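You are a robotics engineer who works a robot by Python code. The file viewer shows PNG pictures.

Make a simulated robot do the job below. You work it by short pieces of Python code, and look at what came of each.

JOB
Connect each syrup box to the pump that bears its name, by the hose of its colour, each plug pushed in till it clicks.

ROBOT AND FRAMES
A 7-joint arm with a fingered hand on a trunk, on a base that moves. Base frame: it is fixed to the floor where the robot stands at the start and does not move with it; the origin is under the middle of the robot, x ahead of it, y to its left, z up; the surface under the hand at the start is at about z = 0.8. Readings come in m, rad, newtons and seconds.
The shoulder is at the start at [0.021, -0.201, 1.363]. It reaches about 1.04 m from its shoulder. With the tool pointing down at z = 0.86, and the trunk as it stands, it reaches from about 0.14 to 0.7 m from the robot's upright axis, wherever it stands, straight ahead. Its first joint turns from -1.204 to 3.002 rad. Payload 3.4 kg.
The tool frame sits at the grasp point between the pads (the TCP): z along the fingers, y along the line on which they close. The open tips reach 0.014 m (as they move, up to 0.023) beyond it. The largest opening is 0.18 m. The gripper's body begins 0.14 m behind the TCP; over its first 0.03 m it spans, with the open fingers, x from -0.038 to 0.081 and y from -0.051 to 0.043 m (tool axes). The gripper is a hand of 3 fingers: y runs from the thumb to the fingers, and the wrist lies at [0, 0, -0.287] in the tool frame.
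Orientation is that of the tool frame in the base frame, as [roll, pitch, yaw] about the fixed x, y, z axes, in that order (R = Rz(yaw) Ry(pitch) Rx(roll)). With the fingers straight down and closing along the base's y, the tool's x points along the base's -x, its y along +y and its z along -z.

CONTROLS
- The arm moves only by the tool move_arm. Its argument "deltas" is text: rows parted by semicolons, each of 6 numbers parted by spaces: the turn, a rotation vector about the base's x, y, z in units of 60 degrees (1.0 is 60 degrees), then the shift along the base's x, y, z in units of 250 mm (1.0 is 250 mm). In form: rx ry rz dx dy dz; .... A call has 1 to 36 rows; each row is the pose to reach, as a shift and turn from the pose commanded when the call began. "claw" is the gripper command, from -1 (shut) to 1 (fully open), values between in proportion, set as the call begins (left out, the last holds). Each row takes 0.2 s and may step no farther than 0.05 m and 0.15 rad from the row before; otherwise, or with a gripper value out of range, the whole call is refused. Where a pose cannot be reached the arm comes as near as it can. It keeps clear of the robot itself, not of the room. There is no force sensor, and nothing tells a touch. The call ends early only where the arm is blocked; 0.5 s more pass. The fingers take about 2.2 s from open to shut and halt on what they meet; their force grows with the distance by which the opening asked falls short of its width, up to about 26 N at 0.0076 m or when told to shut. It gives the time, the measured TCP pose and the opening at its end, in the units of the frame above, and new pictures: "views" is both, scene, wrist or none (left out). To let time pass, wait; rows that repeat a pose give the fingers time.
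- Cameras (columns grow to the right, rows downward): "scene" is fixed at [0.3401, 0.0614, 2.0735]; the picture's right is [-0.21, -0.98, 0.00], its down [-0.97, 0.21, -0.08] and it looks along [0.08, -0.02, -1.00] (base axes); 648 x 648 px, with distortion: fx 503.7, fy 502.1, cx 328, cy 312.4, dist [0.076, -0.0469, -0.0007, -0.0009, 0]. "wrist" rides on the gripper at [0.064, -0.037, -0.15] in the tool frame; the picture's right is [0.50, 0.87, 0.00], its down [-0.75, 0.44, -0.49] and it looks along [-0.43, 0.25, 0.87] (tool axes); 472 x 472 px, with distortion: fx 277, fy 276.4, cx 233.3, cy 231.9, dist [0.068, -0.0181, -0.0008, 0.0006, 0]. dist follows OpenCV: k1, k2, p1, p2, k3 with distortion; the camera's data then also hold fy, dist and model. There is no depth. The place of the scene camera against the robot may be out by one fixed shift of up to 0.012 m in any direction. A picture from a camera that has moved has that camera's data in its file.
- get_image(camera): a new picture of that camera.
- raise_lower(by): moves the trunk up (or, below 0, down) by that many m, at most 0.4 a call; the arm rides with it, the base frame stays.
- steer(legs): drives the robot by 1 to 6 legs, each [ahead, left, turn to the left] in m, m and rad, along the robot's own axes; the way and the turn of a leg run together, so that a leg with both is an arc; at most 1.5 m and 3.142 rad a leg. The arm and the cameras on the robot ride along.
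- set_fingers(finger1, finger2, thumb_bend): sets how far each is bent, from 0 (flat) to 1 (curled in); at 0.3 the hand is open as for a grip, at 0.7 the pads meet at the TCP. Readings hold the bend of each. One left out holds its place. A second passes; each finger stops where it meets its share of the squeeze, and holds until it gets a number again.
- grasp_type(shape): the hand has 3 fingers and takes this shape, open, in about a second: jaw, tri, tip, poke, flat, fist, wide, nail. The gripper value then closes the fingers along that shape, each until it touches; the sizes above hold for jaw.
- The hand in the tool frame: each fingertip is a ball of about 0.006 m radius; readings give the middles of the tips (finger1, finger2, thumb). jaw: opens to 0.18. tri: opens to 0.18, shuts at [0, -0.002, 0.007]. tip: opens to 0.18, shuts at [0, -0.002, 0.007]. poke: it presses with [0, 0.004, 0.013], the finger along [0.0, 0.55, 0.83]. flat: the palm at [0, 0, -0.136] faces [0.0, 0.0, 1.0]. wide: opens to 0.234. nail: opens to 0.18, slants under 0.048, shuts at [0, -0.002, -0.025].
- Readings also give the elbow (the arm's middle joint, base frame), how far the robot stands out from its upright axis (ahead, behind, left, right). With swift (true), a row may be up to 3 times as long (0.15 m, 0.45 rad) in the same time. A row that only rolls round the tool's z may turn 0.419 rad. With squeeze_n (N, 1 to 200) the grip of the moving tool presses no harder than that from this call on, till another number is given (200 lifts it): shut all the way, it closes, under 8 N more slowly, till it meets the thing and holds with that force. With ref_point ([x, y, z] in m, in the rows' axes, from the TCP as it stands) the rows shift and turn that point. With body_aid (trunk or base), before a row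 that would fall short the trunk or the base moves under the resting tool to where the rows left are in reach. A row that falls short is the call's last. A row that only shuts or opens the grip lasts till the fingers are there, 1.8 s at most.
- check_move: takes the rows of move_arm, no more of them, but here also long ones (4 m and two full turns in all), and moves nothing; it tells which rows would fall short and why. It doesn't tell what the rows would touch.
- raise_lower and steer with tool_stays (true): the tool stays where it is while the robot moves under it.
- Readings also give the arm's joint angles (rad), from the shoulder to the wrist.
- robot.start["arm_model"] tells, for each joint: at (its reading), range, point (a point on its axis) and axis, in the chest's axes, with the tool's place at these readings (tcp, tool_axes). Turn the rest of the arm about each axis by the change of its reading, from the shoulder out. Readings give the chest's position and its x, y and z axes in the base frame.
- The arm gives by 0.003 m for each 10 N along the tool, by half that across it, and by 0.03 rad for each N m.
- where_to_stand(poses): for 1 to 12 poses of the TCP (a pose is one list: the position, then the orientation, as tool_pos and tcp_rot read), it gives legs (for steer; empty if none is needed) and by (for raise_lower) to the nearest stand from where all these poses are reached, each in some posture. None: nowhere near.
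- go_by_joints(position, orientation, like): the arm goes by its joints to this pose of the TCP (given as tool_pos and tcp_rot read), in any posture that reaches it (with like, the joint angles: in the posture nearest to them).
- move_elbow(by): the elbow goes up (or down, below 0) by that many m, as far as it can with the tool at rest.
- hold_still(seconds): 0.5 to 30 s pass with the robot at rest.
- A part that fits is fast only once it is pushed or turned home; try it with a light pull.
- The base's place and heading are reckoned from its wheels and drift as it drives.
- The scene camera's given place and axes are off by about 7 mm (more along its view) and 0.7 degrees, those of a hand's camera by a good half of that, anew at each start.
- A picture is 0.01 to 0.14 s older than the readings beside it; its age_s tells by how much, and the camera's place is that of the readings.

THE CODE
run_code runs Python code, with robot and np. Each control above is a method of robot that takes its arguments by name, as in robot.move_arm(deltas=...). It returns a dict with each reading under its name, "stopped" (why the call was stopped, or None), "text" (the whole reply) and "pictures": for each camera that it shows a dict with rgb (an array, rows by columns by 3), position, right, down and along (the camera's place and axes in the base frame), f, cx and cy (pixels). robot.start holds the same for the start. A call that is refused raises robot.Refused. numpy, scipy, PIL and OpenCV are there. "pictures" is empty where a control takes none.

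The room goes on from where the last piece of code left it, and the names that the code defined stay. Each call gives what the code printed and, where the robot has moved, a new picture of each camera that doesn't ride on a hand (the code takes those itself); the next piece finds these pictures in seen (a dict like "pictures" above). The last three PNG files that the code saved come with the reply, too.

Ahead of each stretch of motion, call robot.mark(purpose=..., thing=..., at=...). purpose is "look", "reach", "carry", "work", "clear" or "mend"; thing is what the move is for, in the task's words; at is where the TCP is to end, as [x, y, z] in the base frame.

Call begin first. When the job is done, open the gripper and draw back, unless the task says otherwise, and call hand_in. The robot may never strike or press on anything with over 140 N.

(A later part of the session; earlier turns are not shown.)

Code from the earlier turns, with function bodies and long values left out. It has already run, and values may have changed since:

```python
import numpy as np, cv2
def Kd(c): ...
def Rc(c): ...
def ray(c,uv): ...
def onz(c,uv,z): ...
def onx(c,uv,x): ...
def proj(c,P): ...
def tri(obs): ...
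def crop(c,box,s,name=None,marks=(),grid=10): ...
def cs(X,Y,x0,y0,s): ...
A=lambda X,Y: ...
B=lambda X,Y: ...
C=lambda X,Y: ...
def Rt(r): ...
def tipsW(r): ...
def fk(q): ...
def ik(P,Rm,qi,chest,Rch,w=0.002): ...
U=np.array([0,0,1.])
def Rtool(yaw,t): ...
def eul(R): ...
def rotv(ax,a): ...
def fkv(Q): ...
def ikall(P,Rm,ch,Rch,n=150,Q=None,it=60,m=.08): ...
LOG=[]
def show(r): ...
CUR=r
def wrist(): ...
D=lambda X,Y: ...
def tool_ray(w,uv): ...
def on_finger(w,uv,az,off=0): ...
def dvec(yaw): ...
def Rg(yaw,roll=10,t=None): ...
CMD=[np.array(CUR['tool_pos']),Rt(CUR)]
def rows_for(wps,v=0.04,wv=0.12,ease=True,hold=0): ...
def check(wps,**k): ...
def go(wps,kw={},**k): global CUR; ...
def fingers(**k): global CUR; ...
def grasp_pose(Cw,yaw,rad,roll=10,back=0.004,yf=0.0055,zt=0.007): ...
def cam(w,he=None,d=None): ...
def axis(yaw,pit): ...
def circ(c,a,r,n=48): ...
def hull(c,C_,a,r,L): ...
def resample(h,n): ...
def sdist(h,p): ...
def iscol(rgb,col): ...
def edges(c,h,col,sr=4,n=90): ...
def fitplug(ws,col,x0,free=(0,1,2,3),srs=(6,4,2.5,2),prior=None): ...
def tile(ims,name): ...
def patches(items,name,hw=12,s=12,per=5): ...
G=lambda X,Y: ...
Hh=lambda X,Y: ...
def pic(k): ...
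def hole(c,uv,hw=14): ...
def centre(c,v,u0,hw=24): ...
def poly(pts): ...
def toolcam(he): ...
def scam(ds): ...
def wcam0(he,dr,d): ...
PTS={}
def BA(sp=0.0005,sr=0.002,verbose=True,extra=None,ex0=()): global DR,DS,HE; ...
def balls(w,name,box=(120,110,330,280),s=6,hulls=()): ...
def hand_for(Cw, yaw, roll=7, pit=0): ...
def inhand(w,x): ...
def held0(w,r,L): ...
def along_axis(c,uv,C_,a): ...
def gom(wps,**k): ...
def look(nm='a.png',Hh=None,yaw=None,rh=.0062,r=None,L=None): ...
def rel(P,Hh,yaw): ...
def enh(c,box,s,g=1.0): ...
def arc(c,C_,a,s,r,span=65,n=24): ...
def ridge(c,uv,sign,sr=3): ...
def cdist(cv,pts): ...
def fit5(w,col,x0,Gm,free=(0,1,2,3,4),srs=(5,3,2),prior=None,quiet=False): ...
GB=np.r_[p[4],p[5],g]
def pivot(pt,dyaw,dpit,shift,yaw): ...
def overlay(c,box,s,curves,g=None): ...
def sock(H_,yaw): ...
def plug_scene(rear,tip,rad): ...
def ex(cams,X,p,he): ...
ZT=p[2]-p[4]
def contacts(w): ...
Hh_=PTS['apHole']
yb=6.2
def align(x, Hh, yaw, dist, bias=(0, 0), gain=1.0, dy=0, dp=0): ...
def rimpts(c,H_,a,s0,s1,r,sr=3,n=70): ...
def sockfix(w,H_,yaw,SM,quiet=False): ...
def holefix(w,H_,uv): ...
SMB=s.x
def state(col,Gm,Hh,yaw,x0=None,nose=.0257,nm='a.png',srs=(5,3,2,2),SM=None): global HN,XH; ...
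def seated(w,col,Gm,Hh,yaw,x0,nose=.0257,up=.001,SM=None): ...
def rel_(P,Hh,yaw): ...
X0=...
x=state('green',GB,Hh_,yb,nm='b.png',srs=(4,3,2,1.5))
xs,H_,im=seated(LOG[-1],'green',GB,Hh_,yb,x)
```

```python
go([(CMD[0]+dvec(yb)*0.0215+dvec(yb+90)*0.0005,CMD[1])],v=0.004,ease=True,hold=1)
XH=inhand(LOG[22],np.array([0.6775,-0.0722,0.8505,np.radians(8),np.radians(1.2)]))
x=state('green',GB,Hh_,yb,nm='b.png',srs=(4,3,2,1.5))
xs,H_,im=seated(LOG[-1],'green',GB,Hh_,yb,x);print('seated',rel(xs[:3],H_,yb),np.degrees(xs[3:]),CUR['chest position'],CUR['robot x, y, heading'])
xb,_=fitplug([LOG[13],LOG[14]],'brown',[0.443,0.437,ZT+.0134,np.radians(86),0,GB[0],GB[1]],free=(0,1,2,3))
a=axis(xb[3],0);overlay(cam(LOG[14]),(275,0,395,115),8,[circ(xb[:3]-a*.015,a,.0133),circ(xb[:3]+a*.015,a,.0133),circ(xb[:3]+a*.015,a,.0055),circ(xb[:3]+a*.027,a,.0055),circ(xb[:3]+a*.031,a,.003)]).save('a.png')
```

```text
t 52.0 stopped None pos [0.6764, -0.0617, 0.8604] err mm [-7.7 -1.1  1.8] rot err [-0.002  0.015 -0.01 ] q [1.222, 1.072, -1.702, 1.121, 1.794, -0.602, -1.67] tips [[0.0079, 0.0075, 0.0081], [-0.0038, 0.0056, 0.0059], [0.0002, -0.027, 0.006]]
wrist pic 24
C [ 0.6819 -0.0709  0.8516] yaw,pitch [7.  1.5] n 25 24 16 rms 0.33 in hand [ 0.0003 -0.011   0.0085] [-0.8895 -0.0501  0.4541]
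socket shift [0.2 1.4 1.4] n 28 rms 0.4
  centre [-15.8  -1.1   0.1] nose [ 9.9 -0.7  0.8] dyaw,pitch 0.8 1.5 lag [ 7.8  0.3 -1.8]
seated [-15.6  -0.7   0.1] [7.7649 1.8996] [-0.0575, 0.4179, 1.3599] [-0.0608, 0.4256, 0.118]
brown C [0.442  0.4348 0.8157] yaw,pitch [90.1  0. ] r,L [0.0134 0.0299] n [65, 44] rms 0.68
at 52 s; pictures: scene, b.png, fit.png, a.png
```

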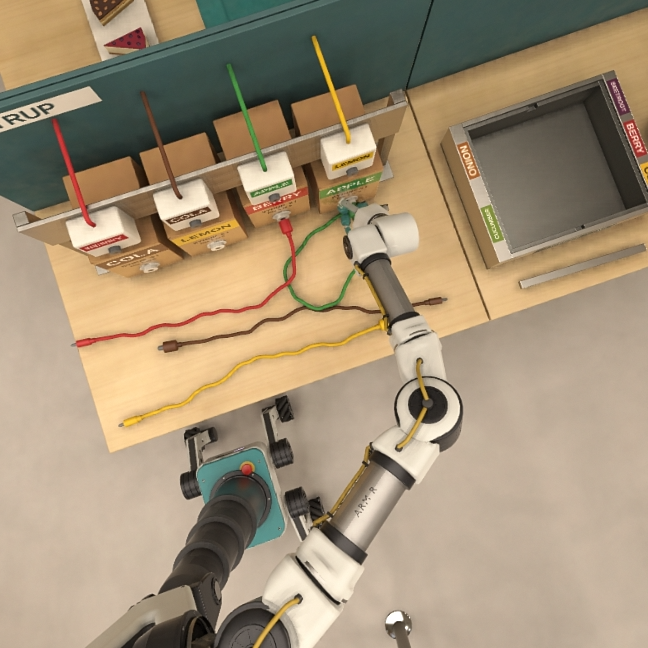

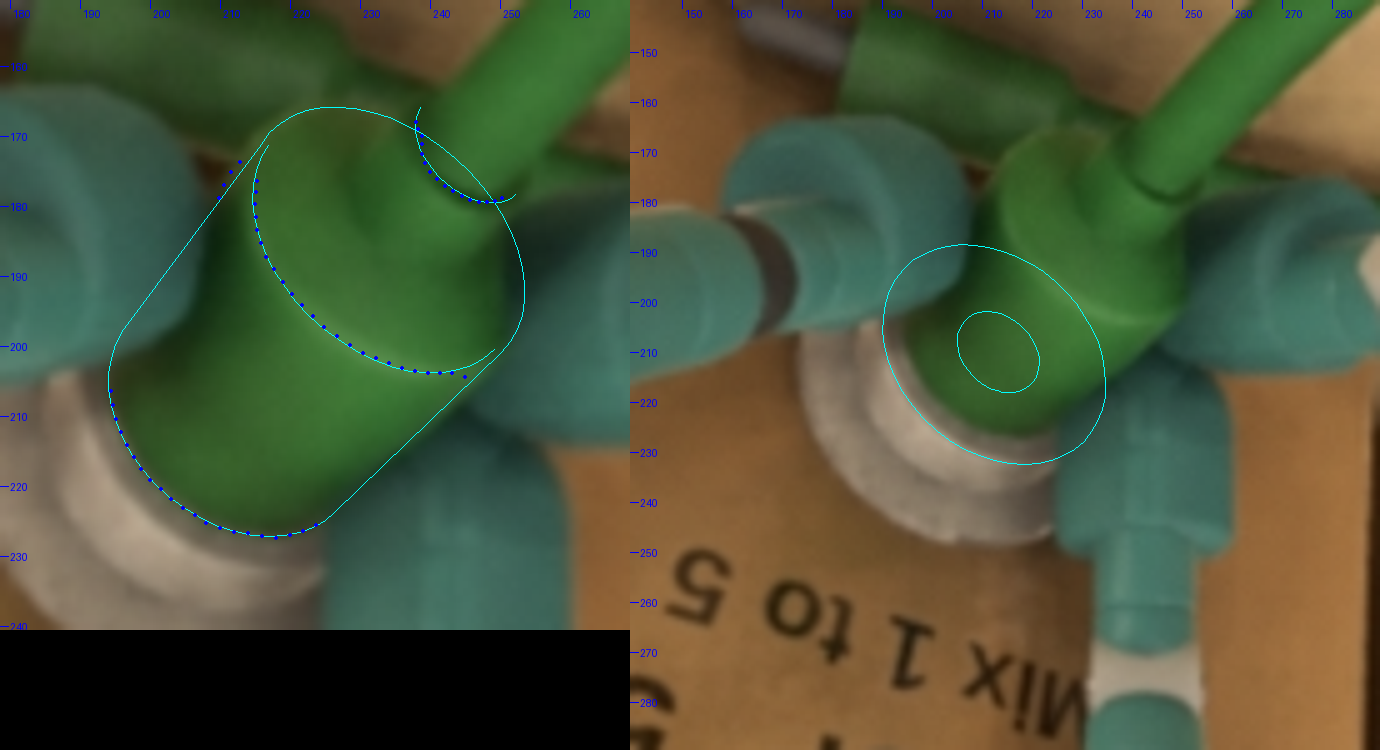

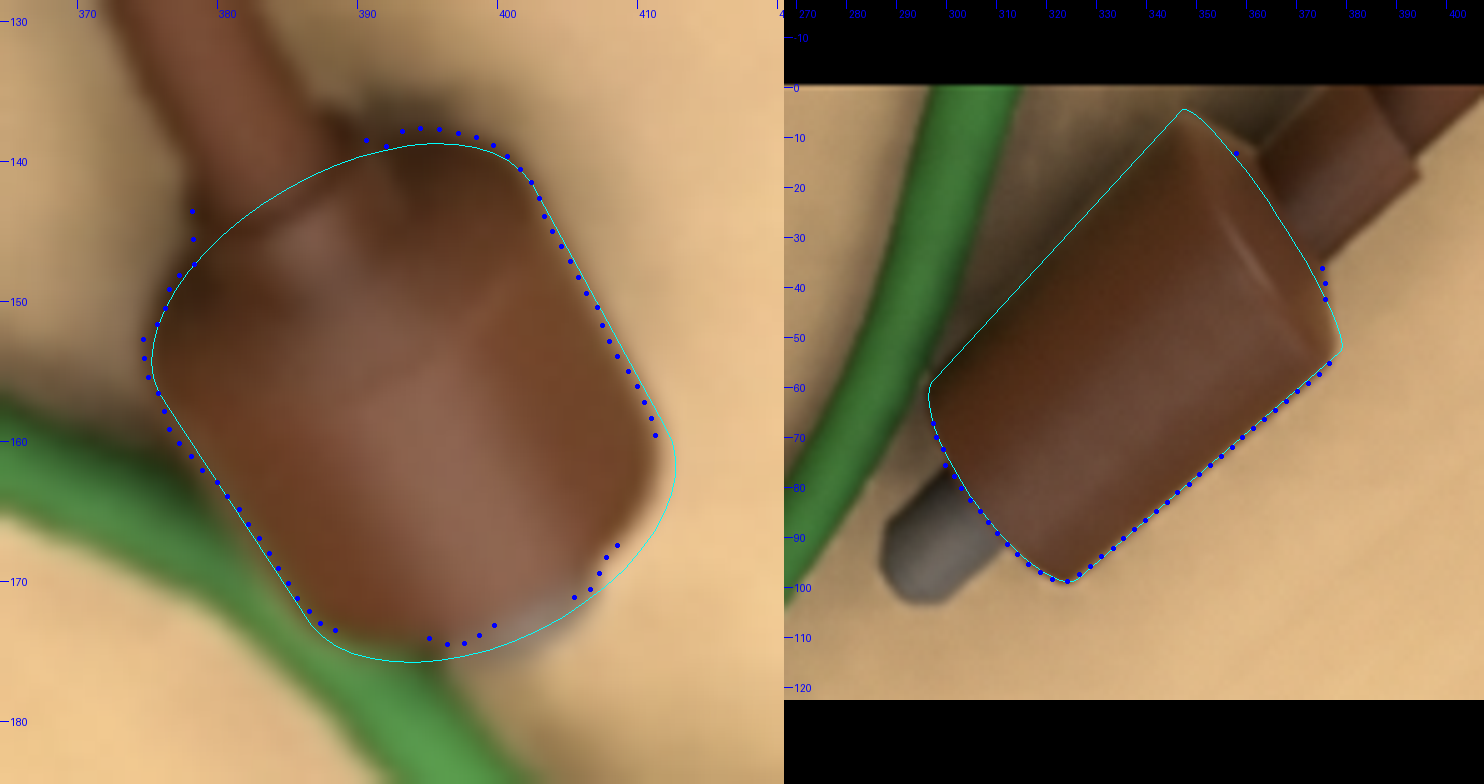

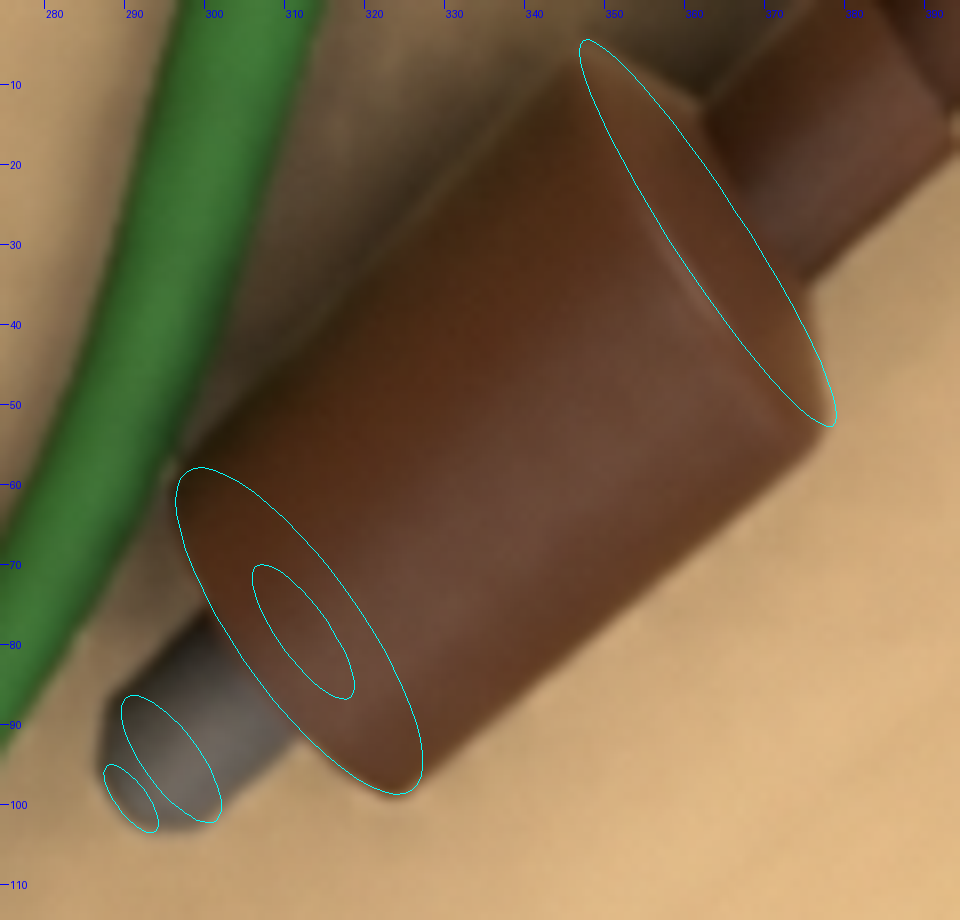

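```python
go([(CMD[0]+dvec(yb)*0.003,CMD[1])],v=0.002,ease=False,hold=1)
x=state('green',GB,Hh_,yb,nm='b.png',srs=(4,3,2,1.5))
xs,H_,im=seated(LOG[-1],'green',GB,Hh_,yb,x);print('seated',rel(xs[:3],H_,yb),np.degrees(xs[3:]),CUR['chest position'],CUR['robot x, y, heading'])
tile([enh(LOG[k],(160,175,255,265),7,.8) for k in(22,24,25)],'a.png')
```

```text
t 52.6 stopped None pos [0.6769, -0.0618, 0.8607] err mm [-10.2  -1.6   2.1] rot err [-0.003  0.018 -0.01 ] q [1.222, 1.068, -1.7, 1.114, 1.798, -0.607, -1.674] tips [[0.0079, 0.0075, 0.0081], [-0.0038, 0.0056, 0.0059], [0.0002, -0.027, 0.006]]
wrist pic 25
C [ 0.6828 -0.0705  0.8512] yaw,pitch [7.3 1.2] n 26 23 16 rms 0.29 in hand [ 0.0002 -0.0107  0.0094] [-0.8883 -0.0449  0.457 ]
socket shift [0.3 1.4 1.3] n 28 rms 0.14
  centre [-14.9  -0.7  -0.3] nose [10.8 -0.3  0.2] dyaw,pitch 1.1 1.2 lag [10.3  0.5 -2.1]
seated [-15.9  -0.8   0.6] [8.0844 0.9596] [-0.058, 0.4178, 1.3599] [-0.0607, 0.4257, 0.118]
at 53 s; pictures: scene, b.png, a.png
```

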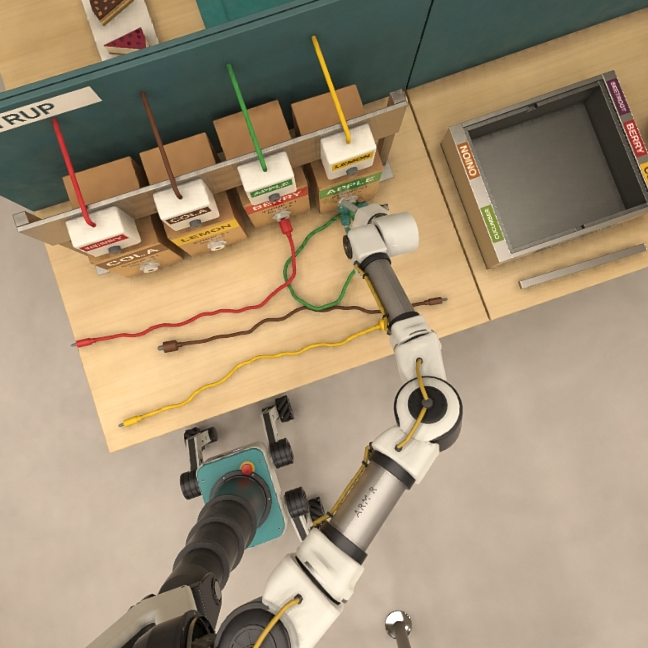

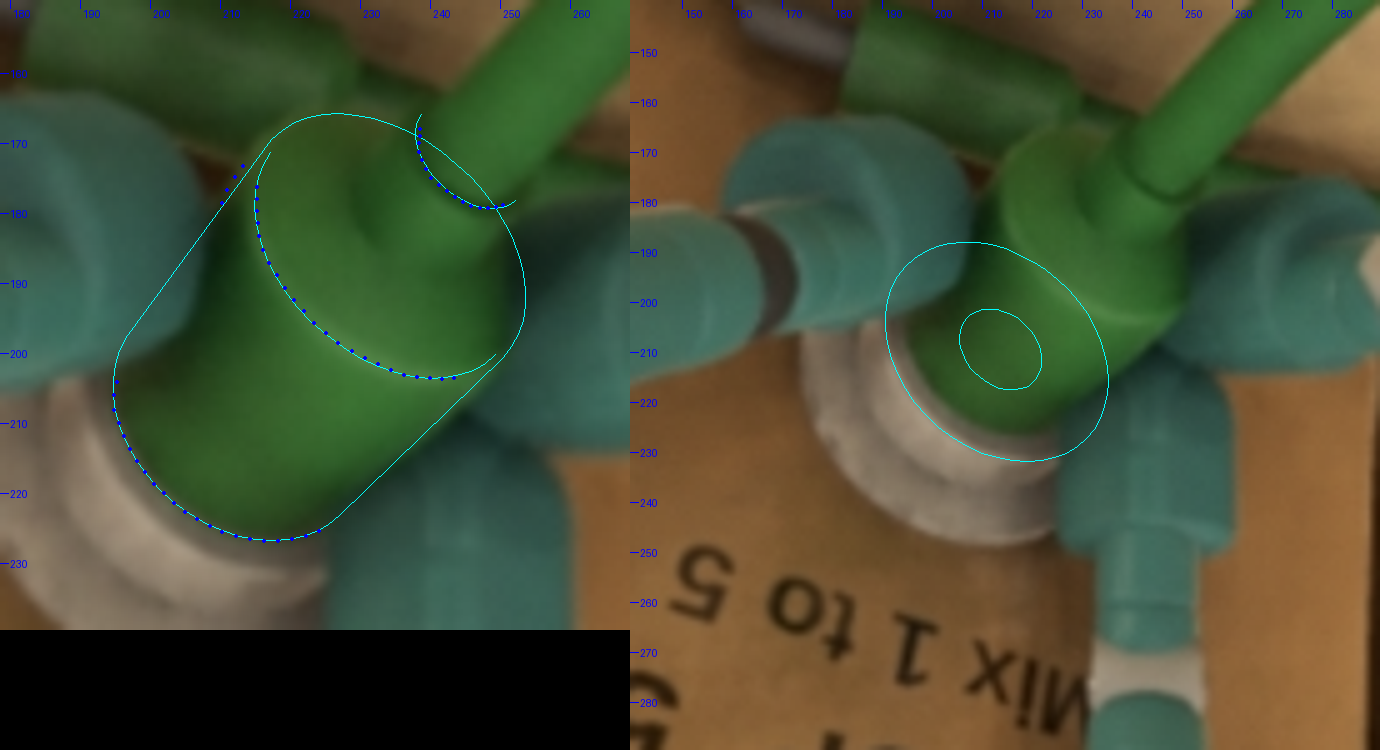

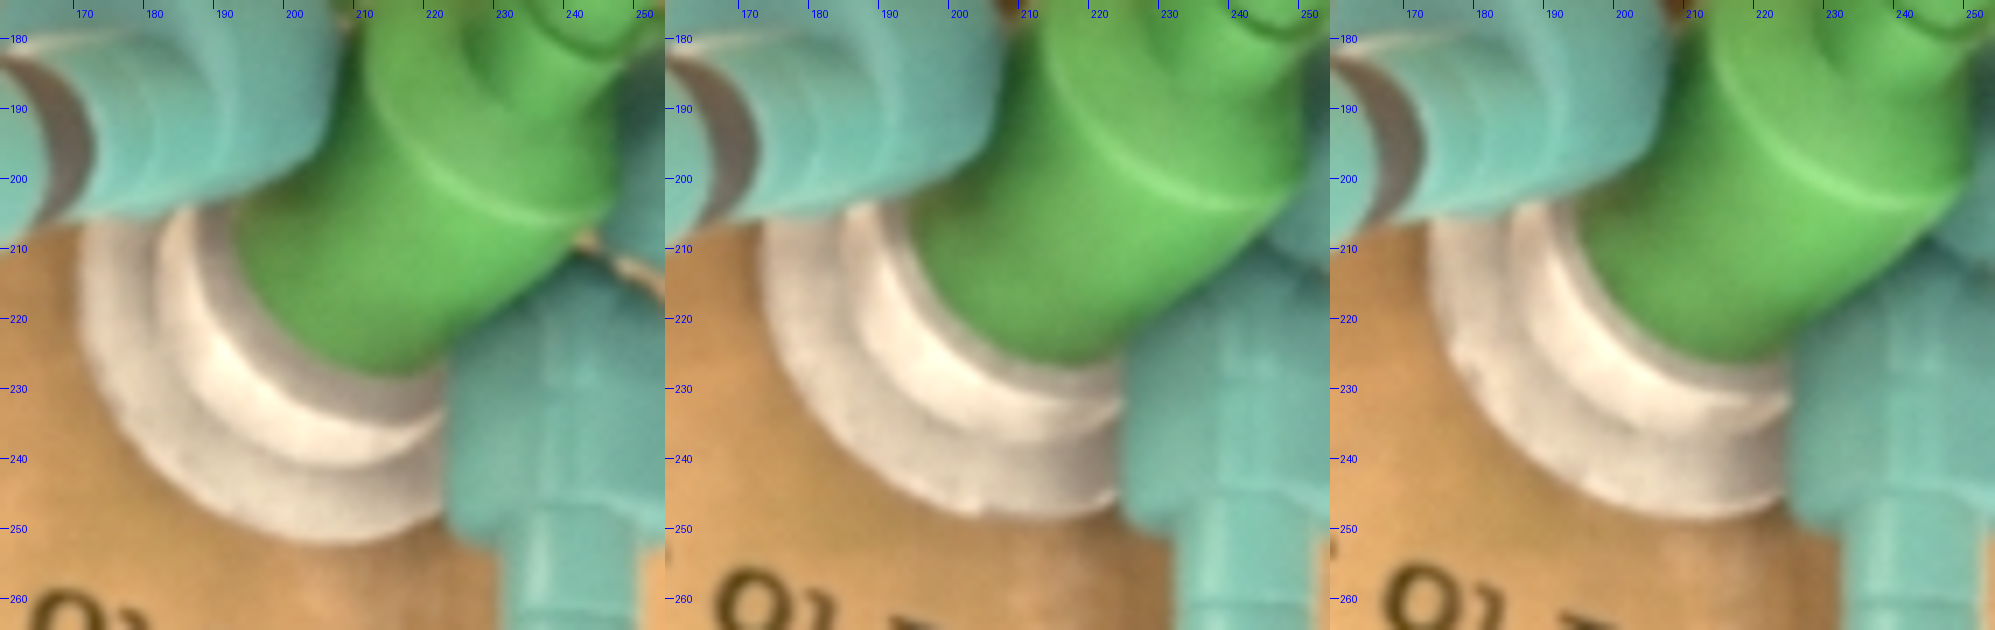

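```python
go([(CMD[0]-dvec(yb)*0.0145,CMD[1])],v=0.005,ease=False)
x=state('green',GB,Hh_,yb,nm='b.png',srs=(4,3,2,1.5))
xs,H_,im=seated(LOG[-1],'green',GB,Hh_,yb,x);dg=rel(xs[:3],H_,yb);print('seated',dg,np.degrees(xs[3:]))
def release(yaw,thing,thumb=0.53):
    robot.mark(purpose='clear',thing=thing,at=[float(v) for v in CMD[0]-dvec(yaw)*.04+U*.045])
    fingers(finger1=0.67,finger2=0.675,thumb_bend=thumb)
    P0,R0=CMD
    return [(P0+dvec(yaw+90)*0.004-dvec(yaw)*0.006+U*0.004,R0),(P0+dvec(yaw+90)*0.008-dvec(yaw)*0.035+U*0.045,R0)]
if dg[0]>-17.5:
    wps=release(yb,'big plug of the green hose in the APPLE box')
    Hh_=PTS['beHole'];yb=8.0
    Cr=Hh_-dvec(yb)*0.0213
    R=Rg(yb+2,7);Pg=Cr-R@np.array([-0.0045,-0.0118,0.0105])
    Pp=Pg-0.05*R[:,2]+dvec(yb+90)*0.004
    wps+=[(np.array([0.615,0.03,0.925]),R),(Pp,R)]
    robot.mark(purpose='mend',thing='big plug of the red hose, not yet clicked in the BERRY box',at=[float(v) for v in Pg])
    go(wps,v=0.035)
    w=wrist();xr,im=fit5(w,'red',[*Cr,np.radians(yb),0],GB);H_=sockfix(w,Hh_,yb,SMB);print(rel(xr[:3],H_,yb));crop(w,(0,0,472,472),2,'a.png',grid=20)
```

```text
t 53.7 stopped None pos [0.675, -0.0621, 0.8586] err mm [ 2.4 -0.3  0. ] rot err [ 0.002  0.002 -0.001] q [1.225, 1.094, -1.723, 1.162, 1.782, -0.567, -1.655] tips [[0.0061, 0.0066, 0.0065], [-0.0061, 0.0041, 0.0077], [0.0, -0.0283, 0.0068]]
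wrist pic 26
C [ 0.6848 -0.0707  0.8481] yaw,pitch [6.6 1.9] n 26 24 16 rms 0.35 in hand [-0.0025 -0.0115  0.0119] [-0.887  -0.0643  0.4573]
socket shift [-0.2  0.  -0.2] n 28 rms 0.16
  centre [-12.5   0.2  -1.7] nose [13.2  0.4 -0.9] dyaw,pitch 0.4 1.9 lag [-2.3  0.6 -0. ]
seated [-15.9  -0.7   0.7] [7.8335 0.572 ]
t 55.1 None pos [0.6736, -0.0607, 0.859] bend [0.67, 0.67, 0.53] w 0.0379 tips [[0.0118, 0.0069, 0.008], [-0.0114, 0.0073, 0.0074], [0.0002, -0.0452, 0.0076]]
t 57.4 stopped None pos [0.644, 0.1018, 0.9045] err mm [2.1 1.3 1.6] rot err [0.004 0.002 0.002] q [1.3, 1.138, -1.78, 1.672, 1.169, -0.672, -0.866] tips [[0.0107, 0.0062, 0.0069], [-0.0114, 0.0073, 0.0074], [0.0002, -0.0452, 0.0076]]
wrist pic 27
C [0.6757 0.096  0.8506] yaw,pitch [8.7 0.7] n 79 21 16 rms 0.25 in hand [-0.0033 -0.018   0.0601] [-0.8981 -0.0233  0.4392]
socket shift [ 0.3 -0.2  0.2] n 45 rms 0.64
[-20.4  -0.6   0.3]
at 57 s; pictures: scene, b.png, a.png
```

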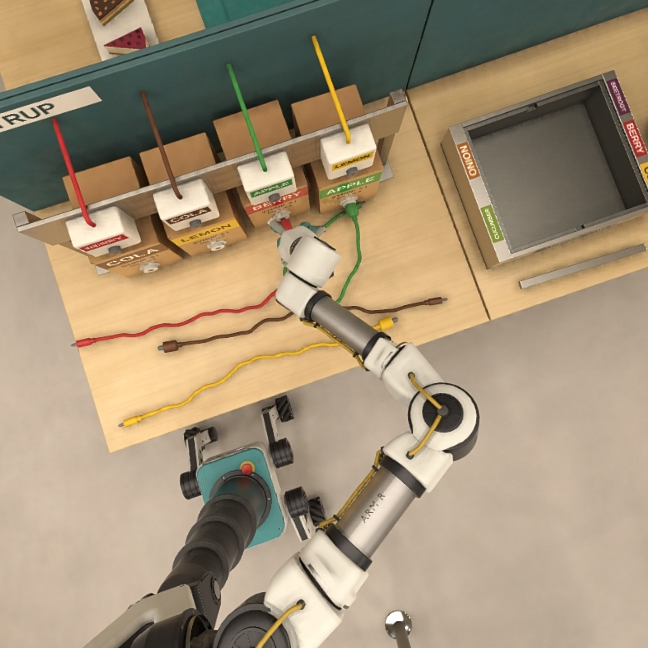

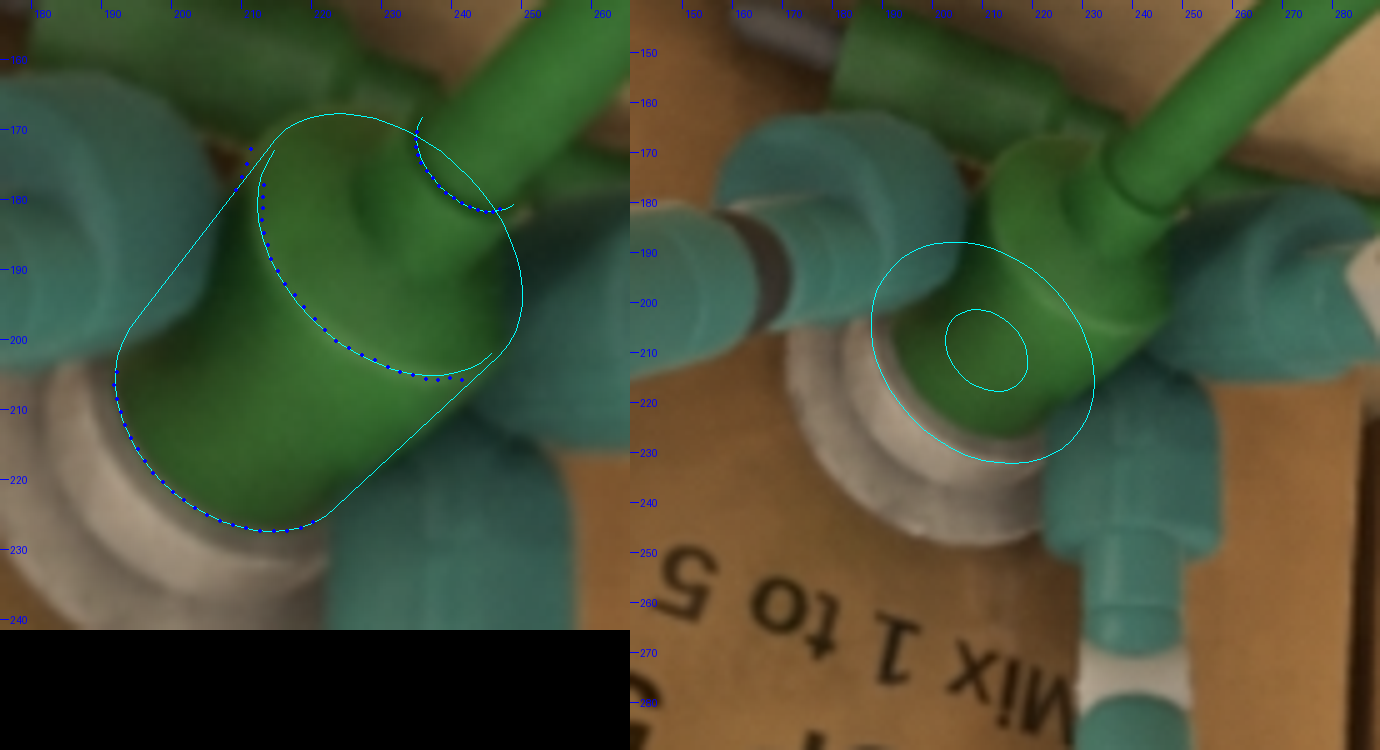

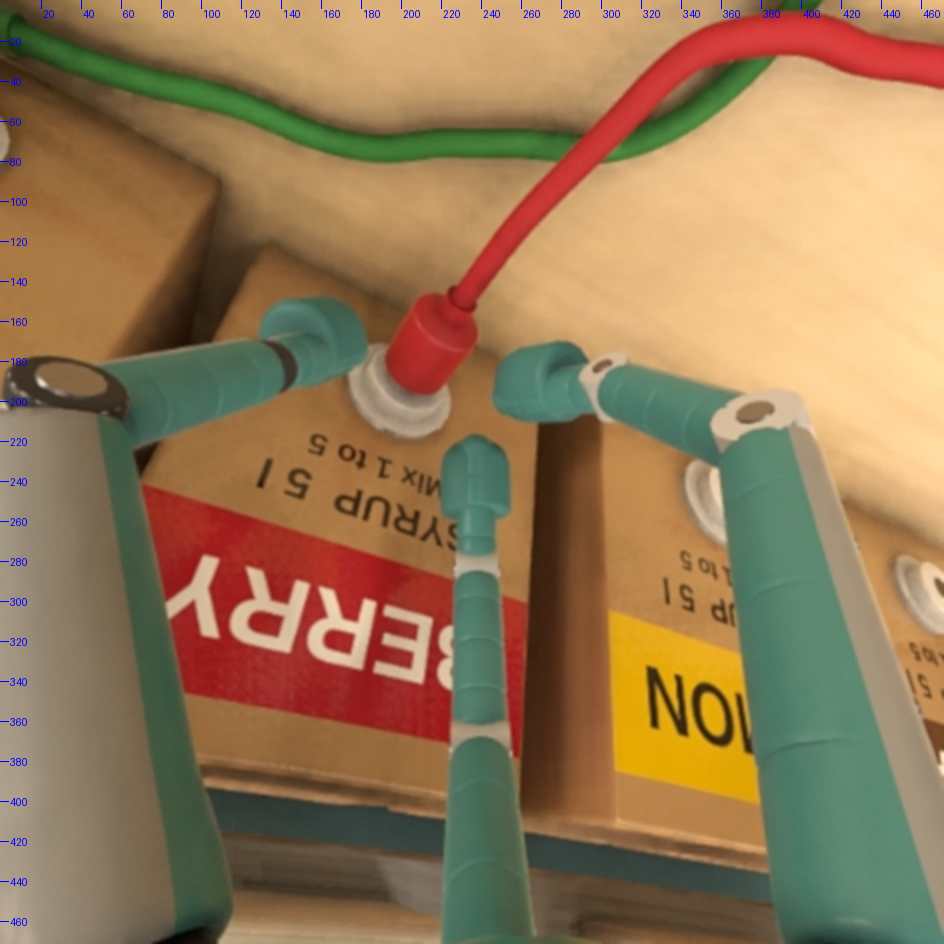

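```python
Cr=np.array([0.6752,0.0961,0.8505]);Pg=Cr-R@np.array([-0.0045,-0.0122,0.0105]);l=dvec(yb+90)
gom([(Pg-0.02*R[:,2]+l*0.004,R),(Pg-0.002*R[:,2]+l*0.003,R),(Pg,R)],v=0.012);print(rel(np.array(CUR['tool_pos']),Pg,yb))
fingers(finger1=0.695,finger2=0.695,thumb_bend=0.8)
x=state('red',GB,Hh_,yb,x0=[*Cr,np.radians(yb),0]);contacts(LOG[-1])
```

```text
t 59.6 stopped None pos [0.6628, 0.1045, 0.8589] err mm [0.3 0.2 1.2] rot err [0.006 0.    0.003] q [1.255, 1.04, -1.817, 1.52, 1.194, -0.579, -0.895] tips [[0.0125, 0.0063, 0.0074], [-0.0114, 0.0073, 0.0074], [0.0002, -0.0452, 0.0076]]
[-1.9 -0.9 -0.3]
t 60.9 None pos [0.6621, 0.1064, 0.8586] bend [0.68, 0.68, 0.6] w 0.0175 tips [[0.0102, 0.0041, 0.0081], [-0.0087, 0.0069, 0.0078], [0.0, -0.0268, 0.0064]]
wrist pic 28
C [0.675  0.0992 0.8493] yaw,pitch [5.3 0.8] n 47 20 16 rms 0.31 in hand [-0.0065 -0.0105  0.0124] [-0.8982 -0.0823  0.4317]
socket shift [-0.7  1.2 -0.2] n 35 rms 0.56
  centre [-19.6   1.3  -0.5] nose [ 6.   0.1 -0.2] dyaw,pitch -2.7 0.8 lag [ 0.1 -2.2 -0.9]
axial -18.1 radial 13.6 [ 0.5 13.1  3.5]
axial -1.4 radial 18.0 [-3.5 17.2 -3.9]
axial -7.1 radial 17.2 [  0.2 -16.9  -2.9]
at 61 s; pictures: scene, a.png
```

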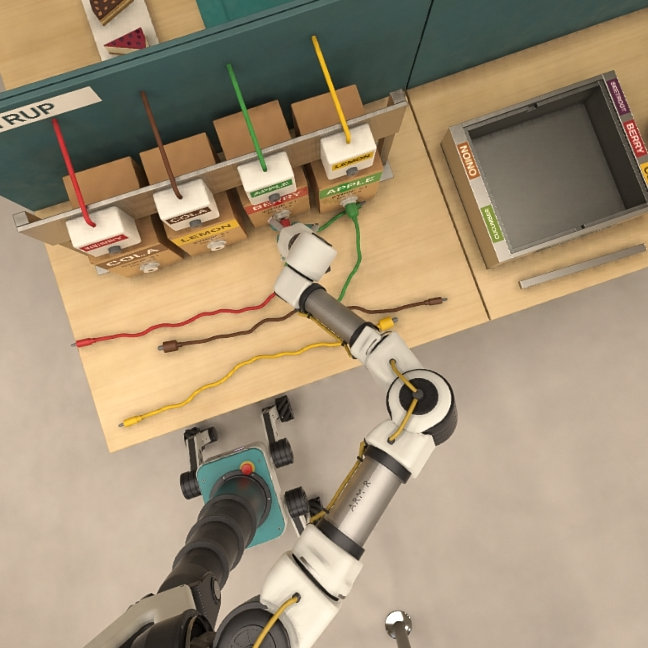

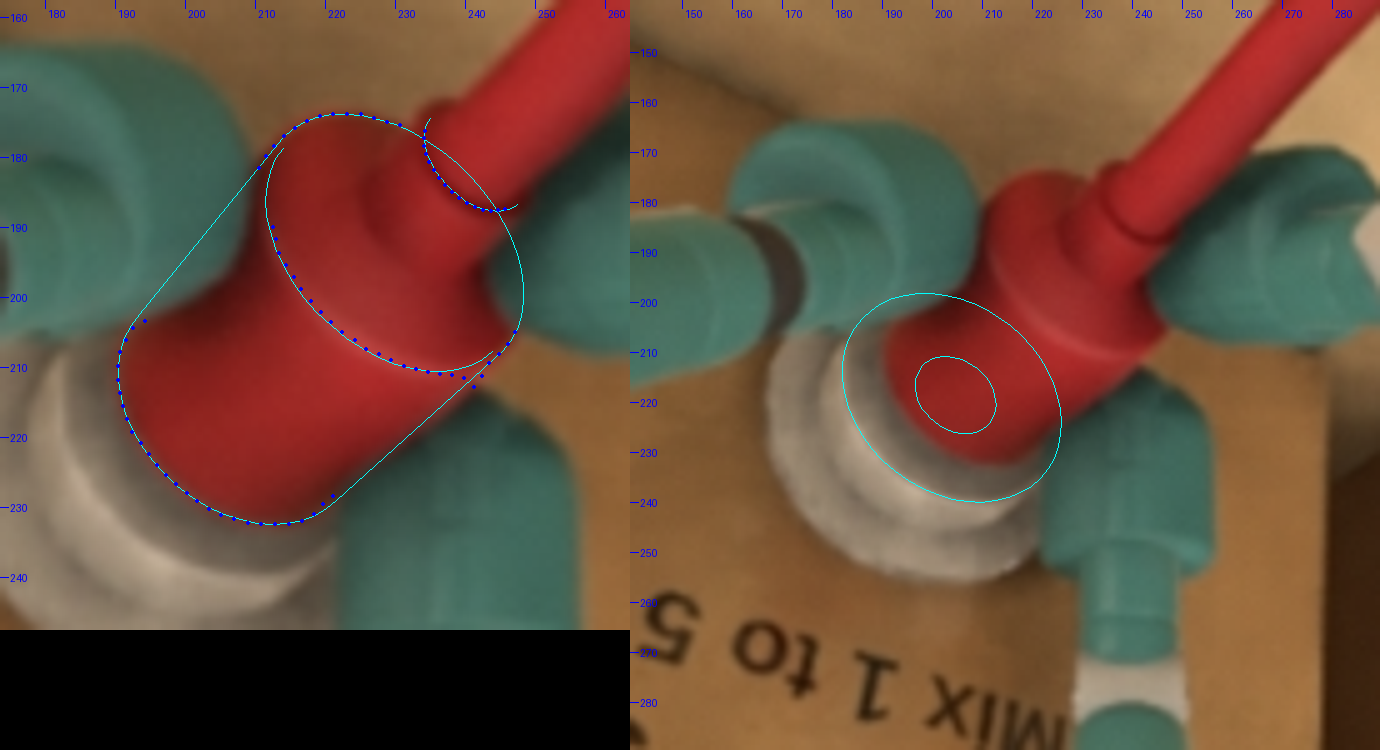

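```python
robot.mark(purpose='work',thing='big plug of the red hose into the BERRY box',at=[float(v) for v in Pg+dvec(yb)*.008])
def press(col,Gm,d,side=0,up=0,nm='a.png',v=0.004,**k):
    global x,DEP
    go([(CMD[0]+dvec(yb)*d+dvec(yb+90)*side+U*up,CMD[1])],v=v,ease=abs(d)>.01,hold=1 if d>0 else 0)
    x=state(col,Gm,Hh_,yb,x0=x,nm=nm,srs=(6,4,3,2,1.5),**{a:b for a,b in k.items() if a in('nose',)})
    xs,H_,im=seated(LOG[-1],col,Gm,Hh_,yb,x,**k);DEP=rel(xs[:3],H_,yb);print('  SEATED',DEP,np.degrees(xs[3:]).round(1));return DEP
x[:3]+=dvec(yb)*.003
press('red',GB,0.0175,side=0.001)
```

```text
t 62.7 stopped None pos [0.6681, 0.1029, 0.8583] err mm [-11.6  -4.8   0.6] rot err [-0.002  0.016 -0.005] q [1.262, 1.004, -1.813, 1.466, 1.255, -0.604, -0.946] tips [[0.0145, 0.009, 0.0086], [-0.0058, 0.0102, 0.0082], [0.0, -0.0229, 0.0049]]
wrist pic 29
C [0.6764 0.0988 0.8491] yaw,pitch [4.4 3.2] n 48 24 16 rms 0.26 in hand [-0.003  -0.0065  0.0109] [-0.9226 -0.0836  0.3766]
socket shift [0.3 0.4 0.6] n 34 rms 0.51
  centre [-19.2   1.5  -1.5] nose [ 6.4 -0.2 -0. ] dyaw,pitch -3.6 3.2 lag [12.1  3.1 -0.6]
  SEATED [-20.4   1.2  -0.4] [5.3 3.1]
at 63 s; pictures: scene, a.png
```

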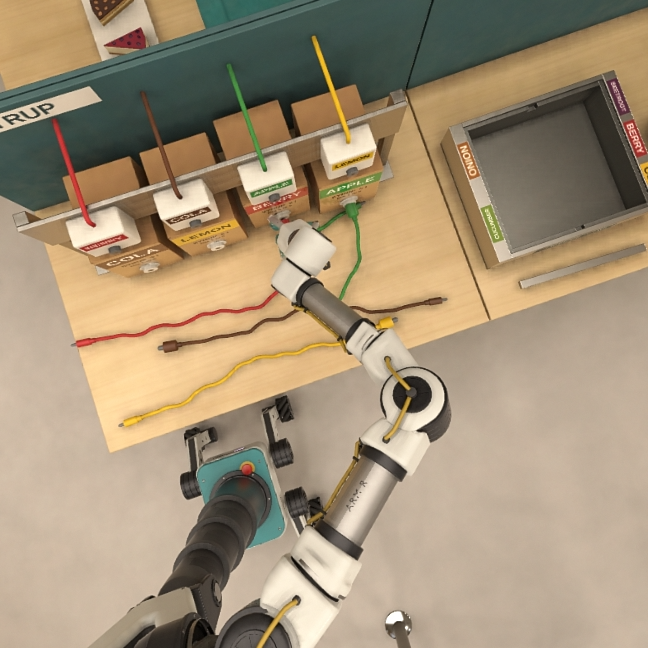

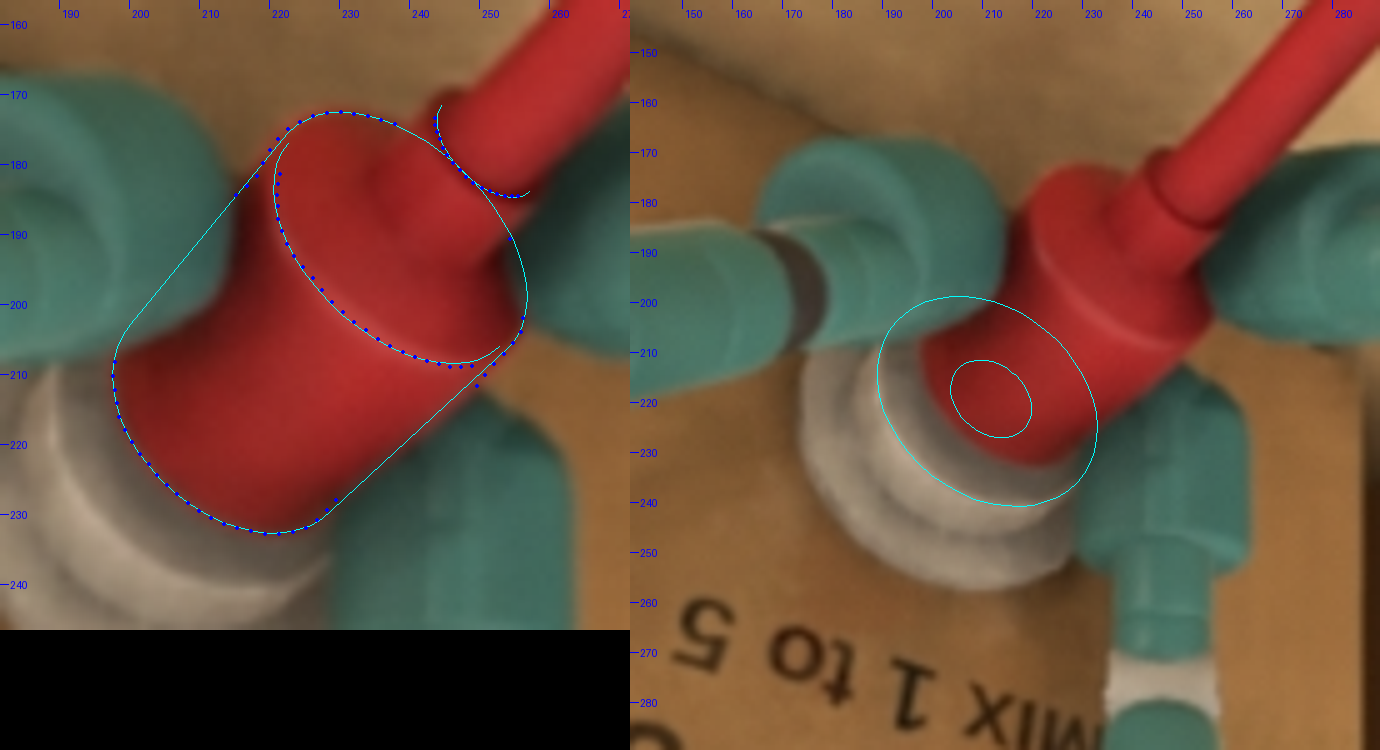

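```python
wp=pivot(x[:3]+dvec(yb)*.012,2.5,-1.5,[0,-4.0,1.8],yb)
go([wp],v=0.0015,wv=0.02,ease=False,hold=1)
def look2(col,Gm,nm='a.png',**k):
    global x,DEP
    x=state(col,Gm,Hh_,yb,x0=x,nm=nm,srs=(6,4,3,2,1.5),**{a:b for a,b in k.items() if a in('nose',)})
    xs,H_,im=seated(LOG[-1],col,Gm,Hh_,yb,x,**k);DEP=rel(xs[:3],H_,yb);print('  SEATED',DEP,np.degrees(xs[3:]).round(1));return DEP
x[3]+=.03;x[4]-=.03;x[:3]+=dvec(yb)*.001-dvec(yb+90)*.001
look2('red',GB)
```

```text
t 63.9 stopped None pos [0.6685, 0.1026, 0.8594] err mm [-11.6  -0.8  -0.3] rot err [ 0.003  0.018 -0.005] q [1.278, 0.988, -1.806, 1.424, 1.37, -0.635, -1.082] tips [[0.0148, 0.0093, 0.0088], [-0.0052, 0.0106, 0.0079], [0.0, -0.0229, 0.0049]]
wrist pic 30
C [0.6754 0.099  0.8501] yaw,pitch [5.1 2.8] n 50 24 16 rms 0.28 in hand [-0.0019 -0.0061  0.0103] [-0.9291 -0.1104  0.3531]
socket shift [0.1 1.1 0.9] n 32 rms 0.26
  centre [-20.1   1.1  -0.8] nose [ 5.6 -0.1  0.5] dyaw,pitch -2.9 2.8 lag [11.6 -0.8  0.3]
  SEATED [-20.5   1.1  -0.3] [5.6 3. ]
at 64 s; pictures: scene, a.png
```

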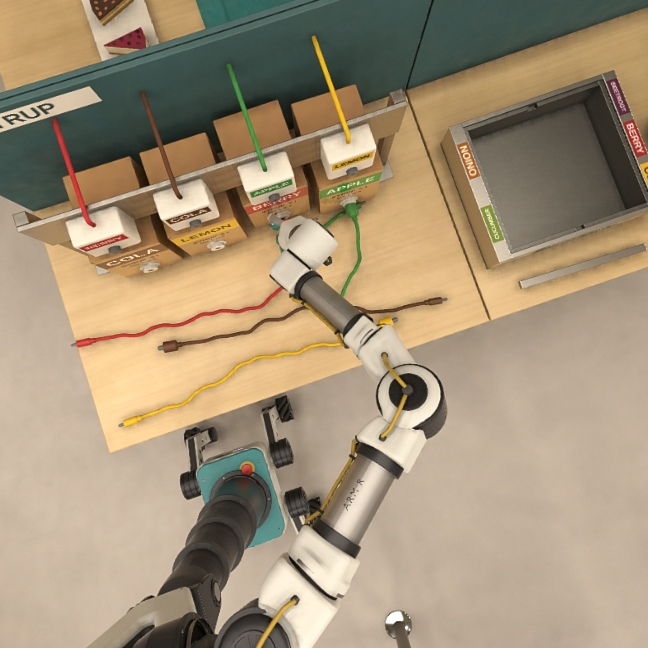

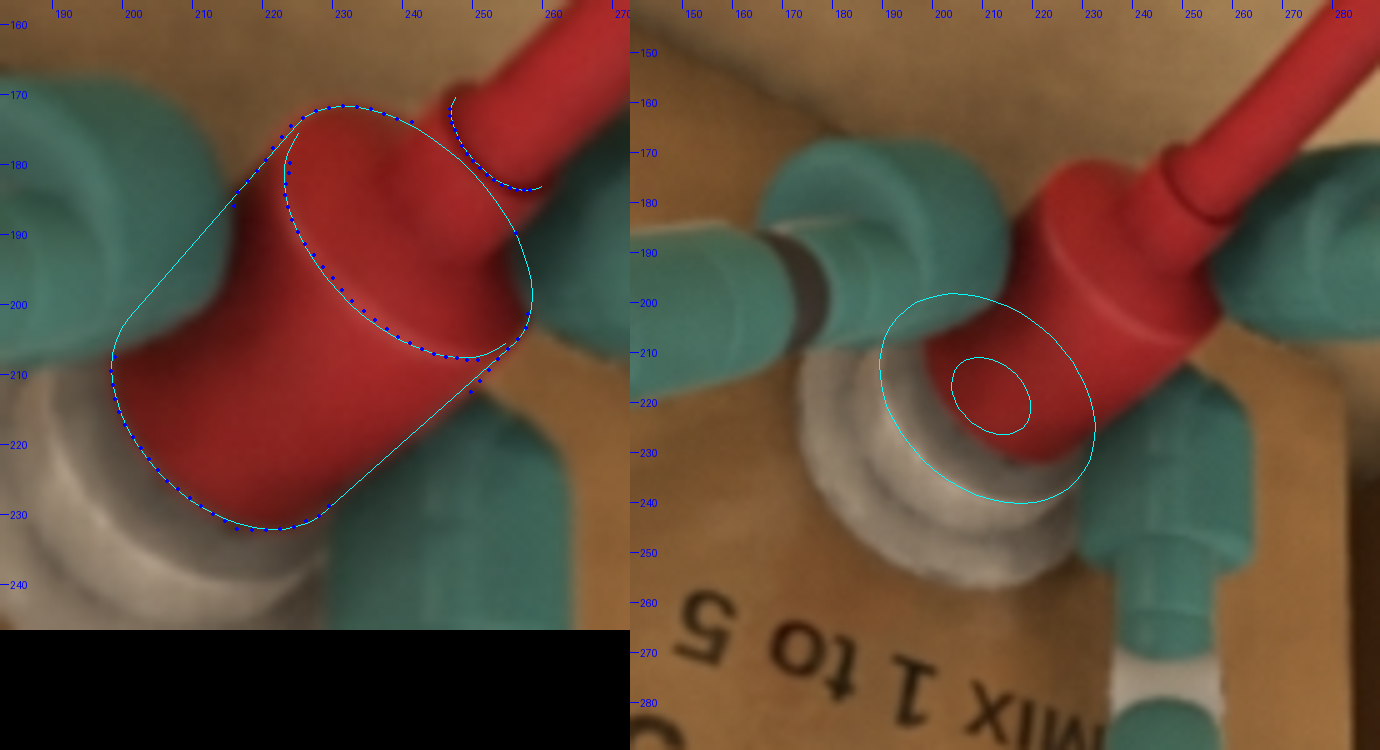

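```python
go([(CMD[0]-dvec(yb+90)*0.003+U*0.004,CMD[1])],v=0.0012,ease=False,hold=1)
x[3]+=.03;x[4]-=.04;x[:3]+=dvec(yb)*.002-dvec(yb+90)*.001+U*.001
look2('red',GB)
```

```text
t 65.3 stopped None pos [0.6728, 0.1019, 0.8608] err mm [-7.7  1.5 -2.9] rot err [0.003 0.014 0.002] q [1.279, 0.988, -1.801, 1.419, 1.384, -0.635, -1.105] tips [[0.0155, 0.0102, 0.0091], [-0.0061, 0.0107, 0.0089], [-0.0004, -0.0217, 0.0048]]
wrist pic 31
C [0.6805 0.0991 0.8504] yaw,pitch [ 6.1 -0.1] n 50 24 16 rms 0.29 in hand [-0.0022 -0.0057  0.0118] [-0.9078 -0.1077  0.4054]
socket shift [-0.2  0.9  0.3] n 28 rms 0.43
  centre [-14.6   0.7   0.1] nose [11.1 -0.1  0. ] dyaw,pitch -1.9 -0.1 lag [ 7.5 -2.5  2.9]
  SEATED [-15.6   0.5   1.1] [ 6.9 -0.1]
at 65 s; pictures: scene, a.png
```

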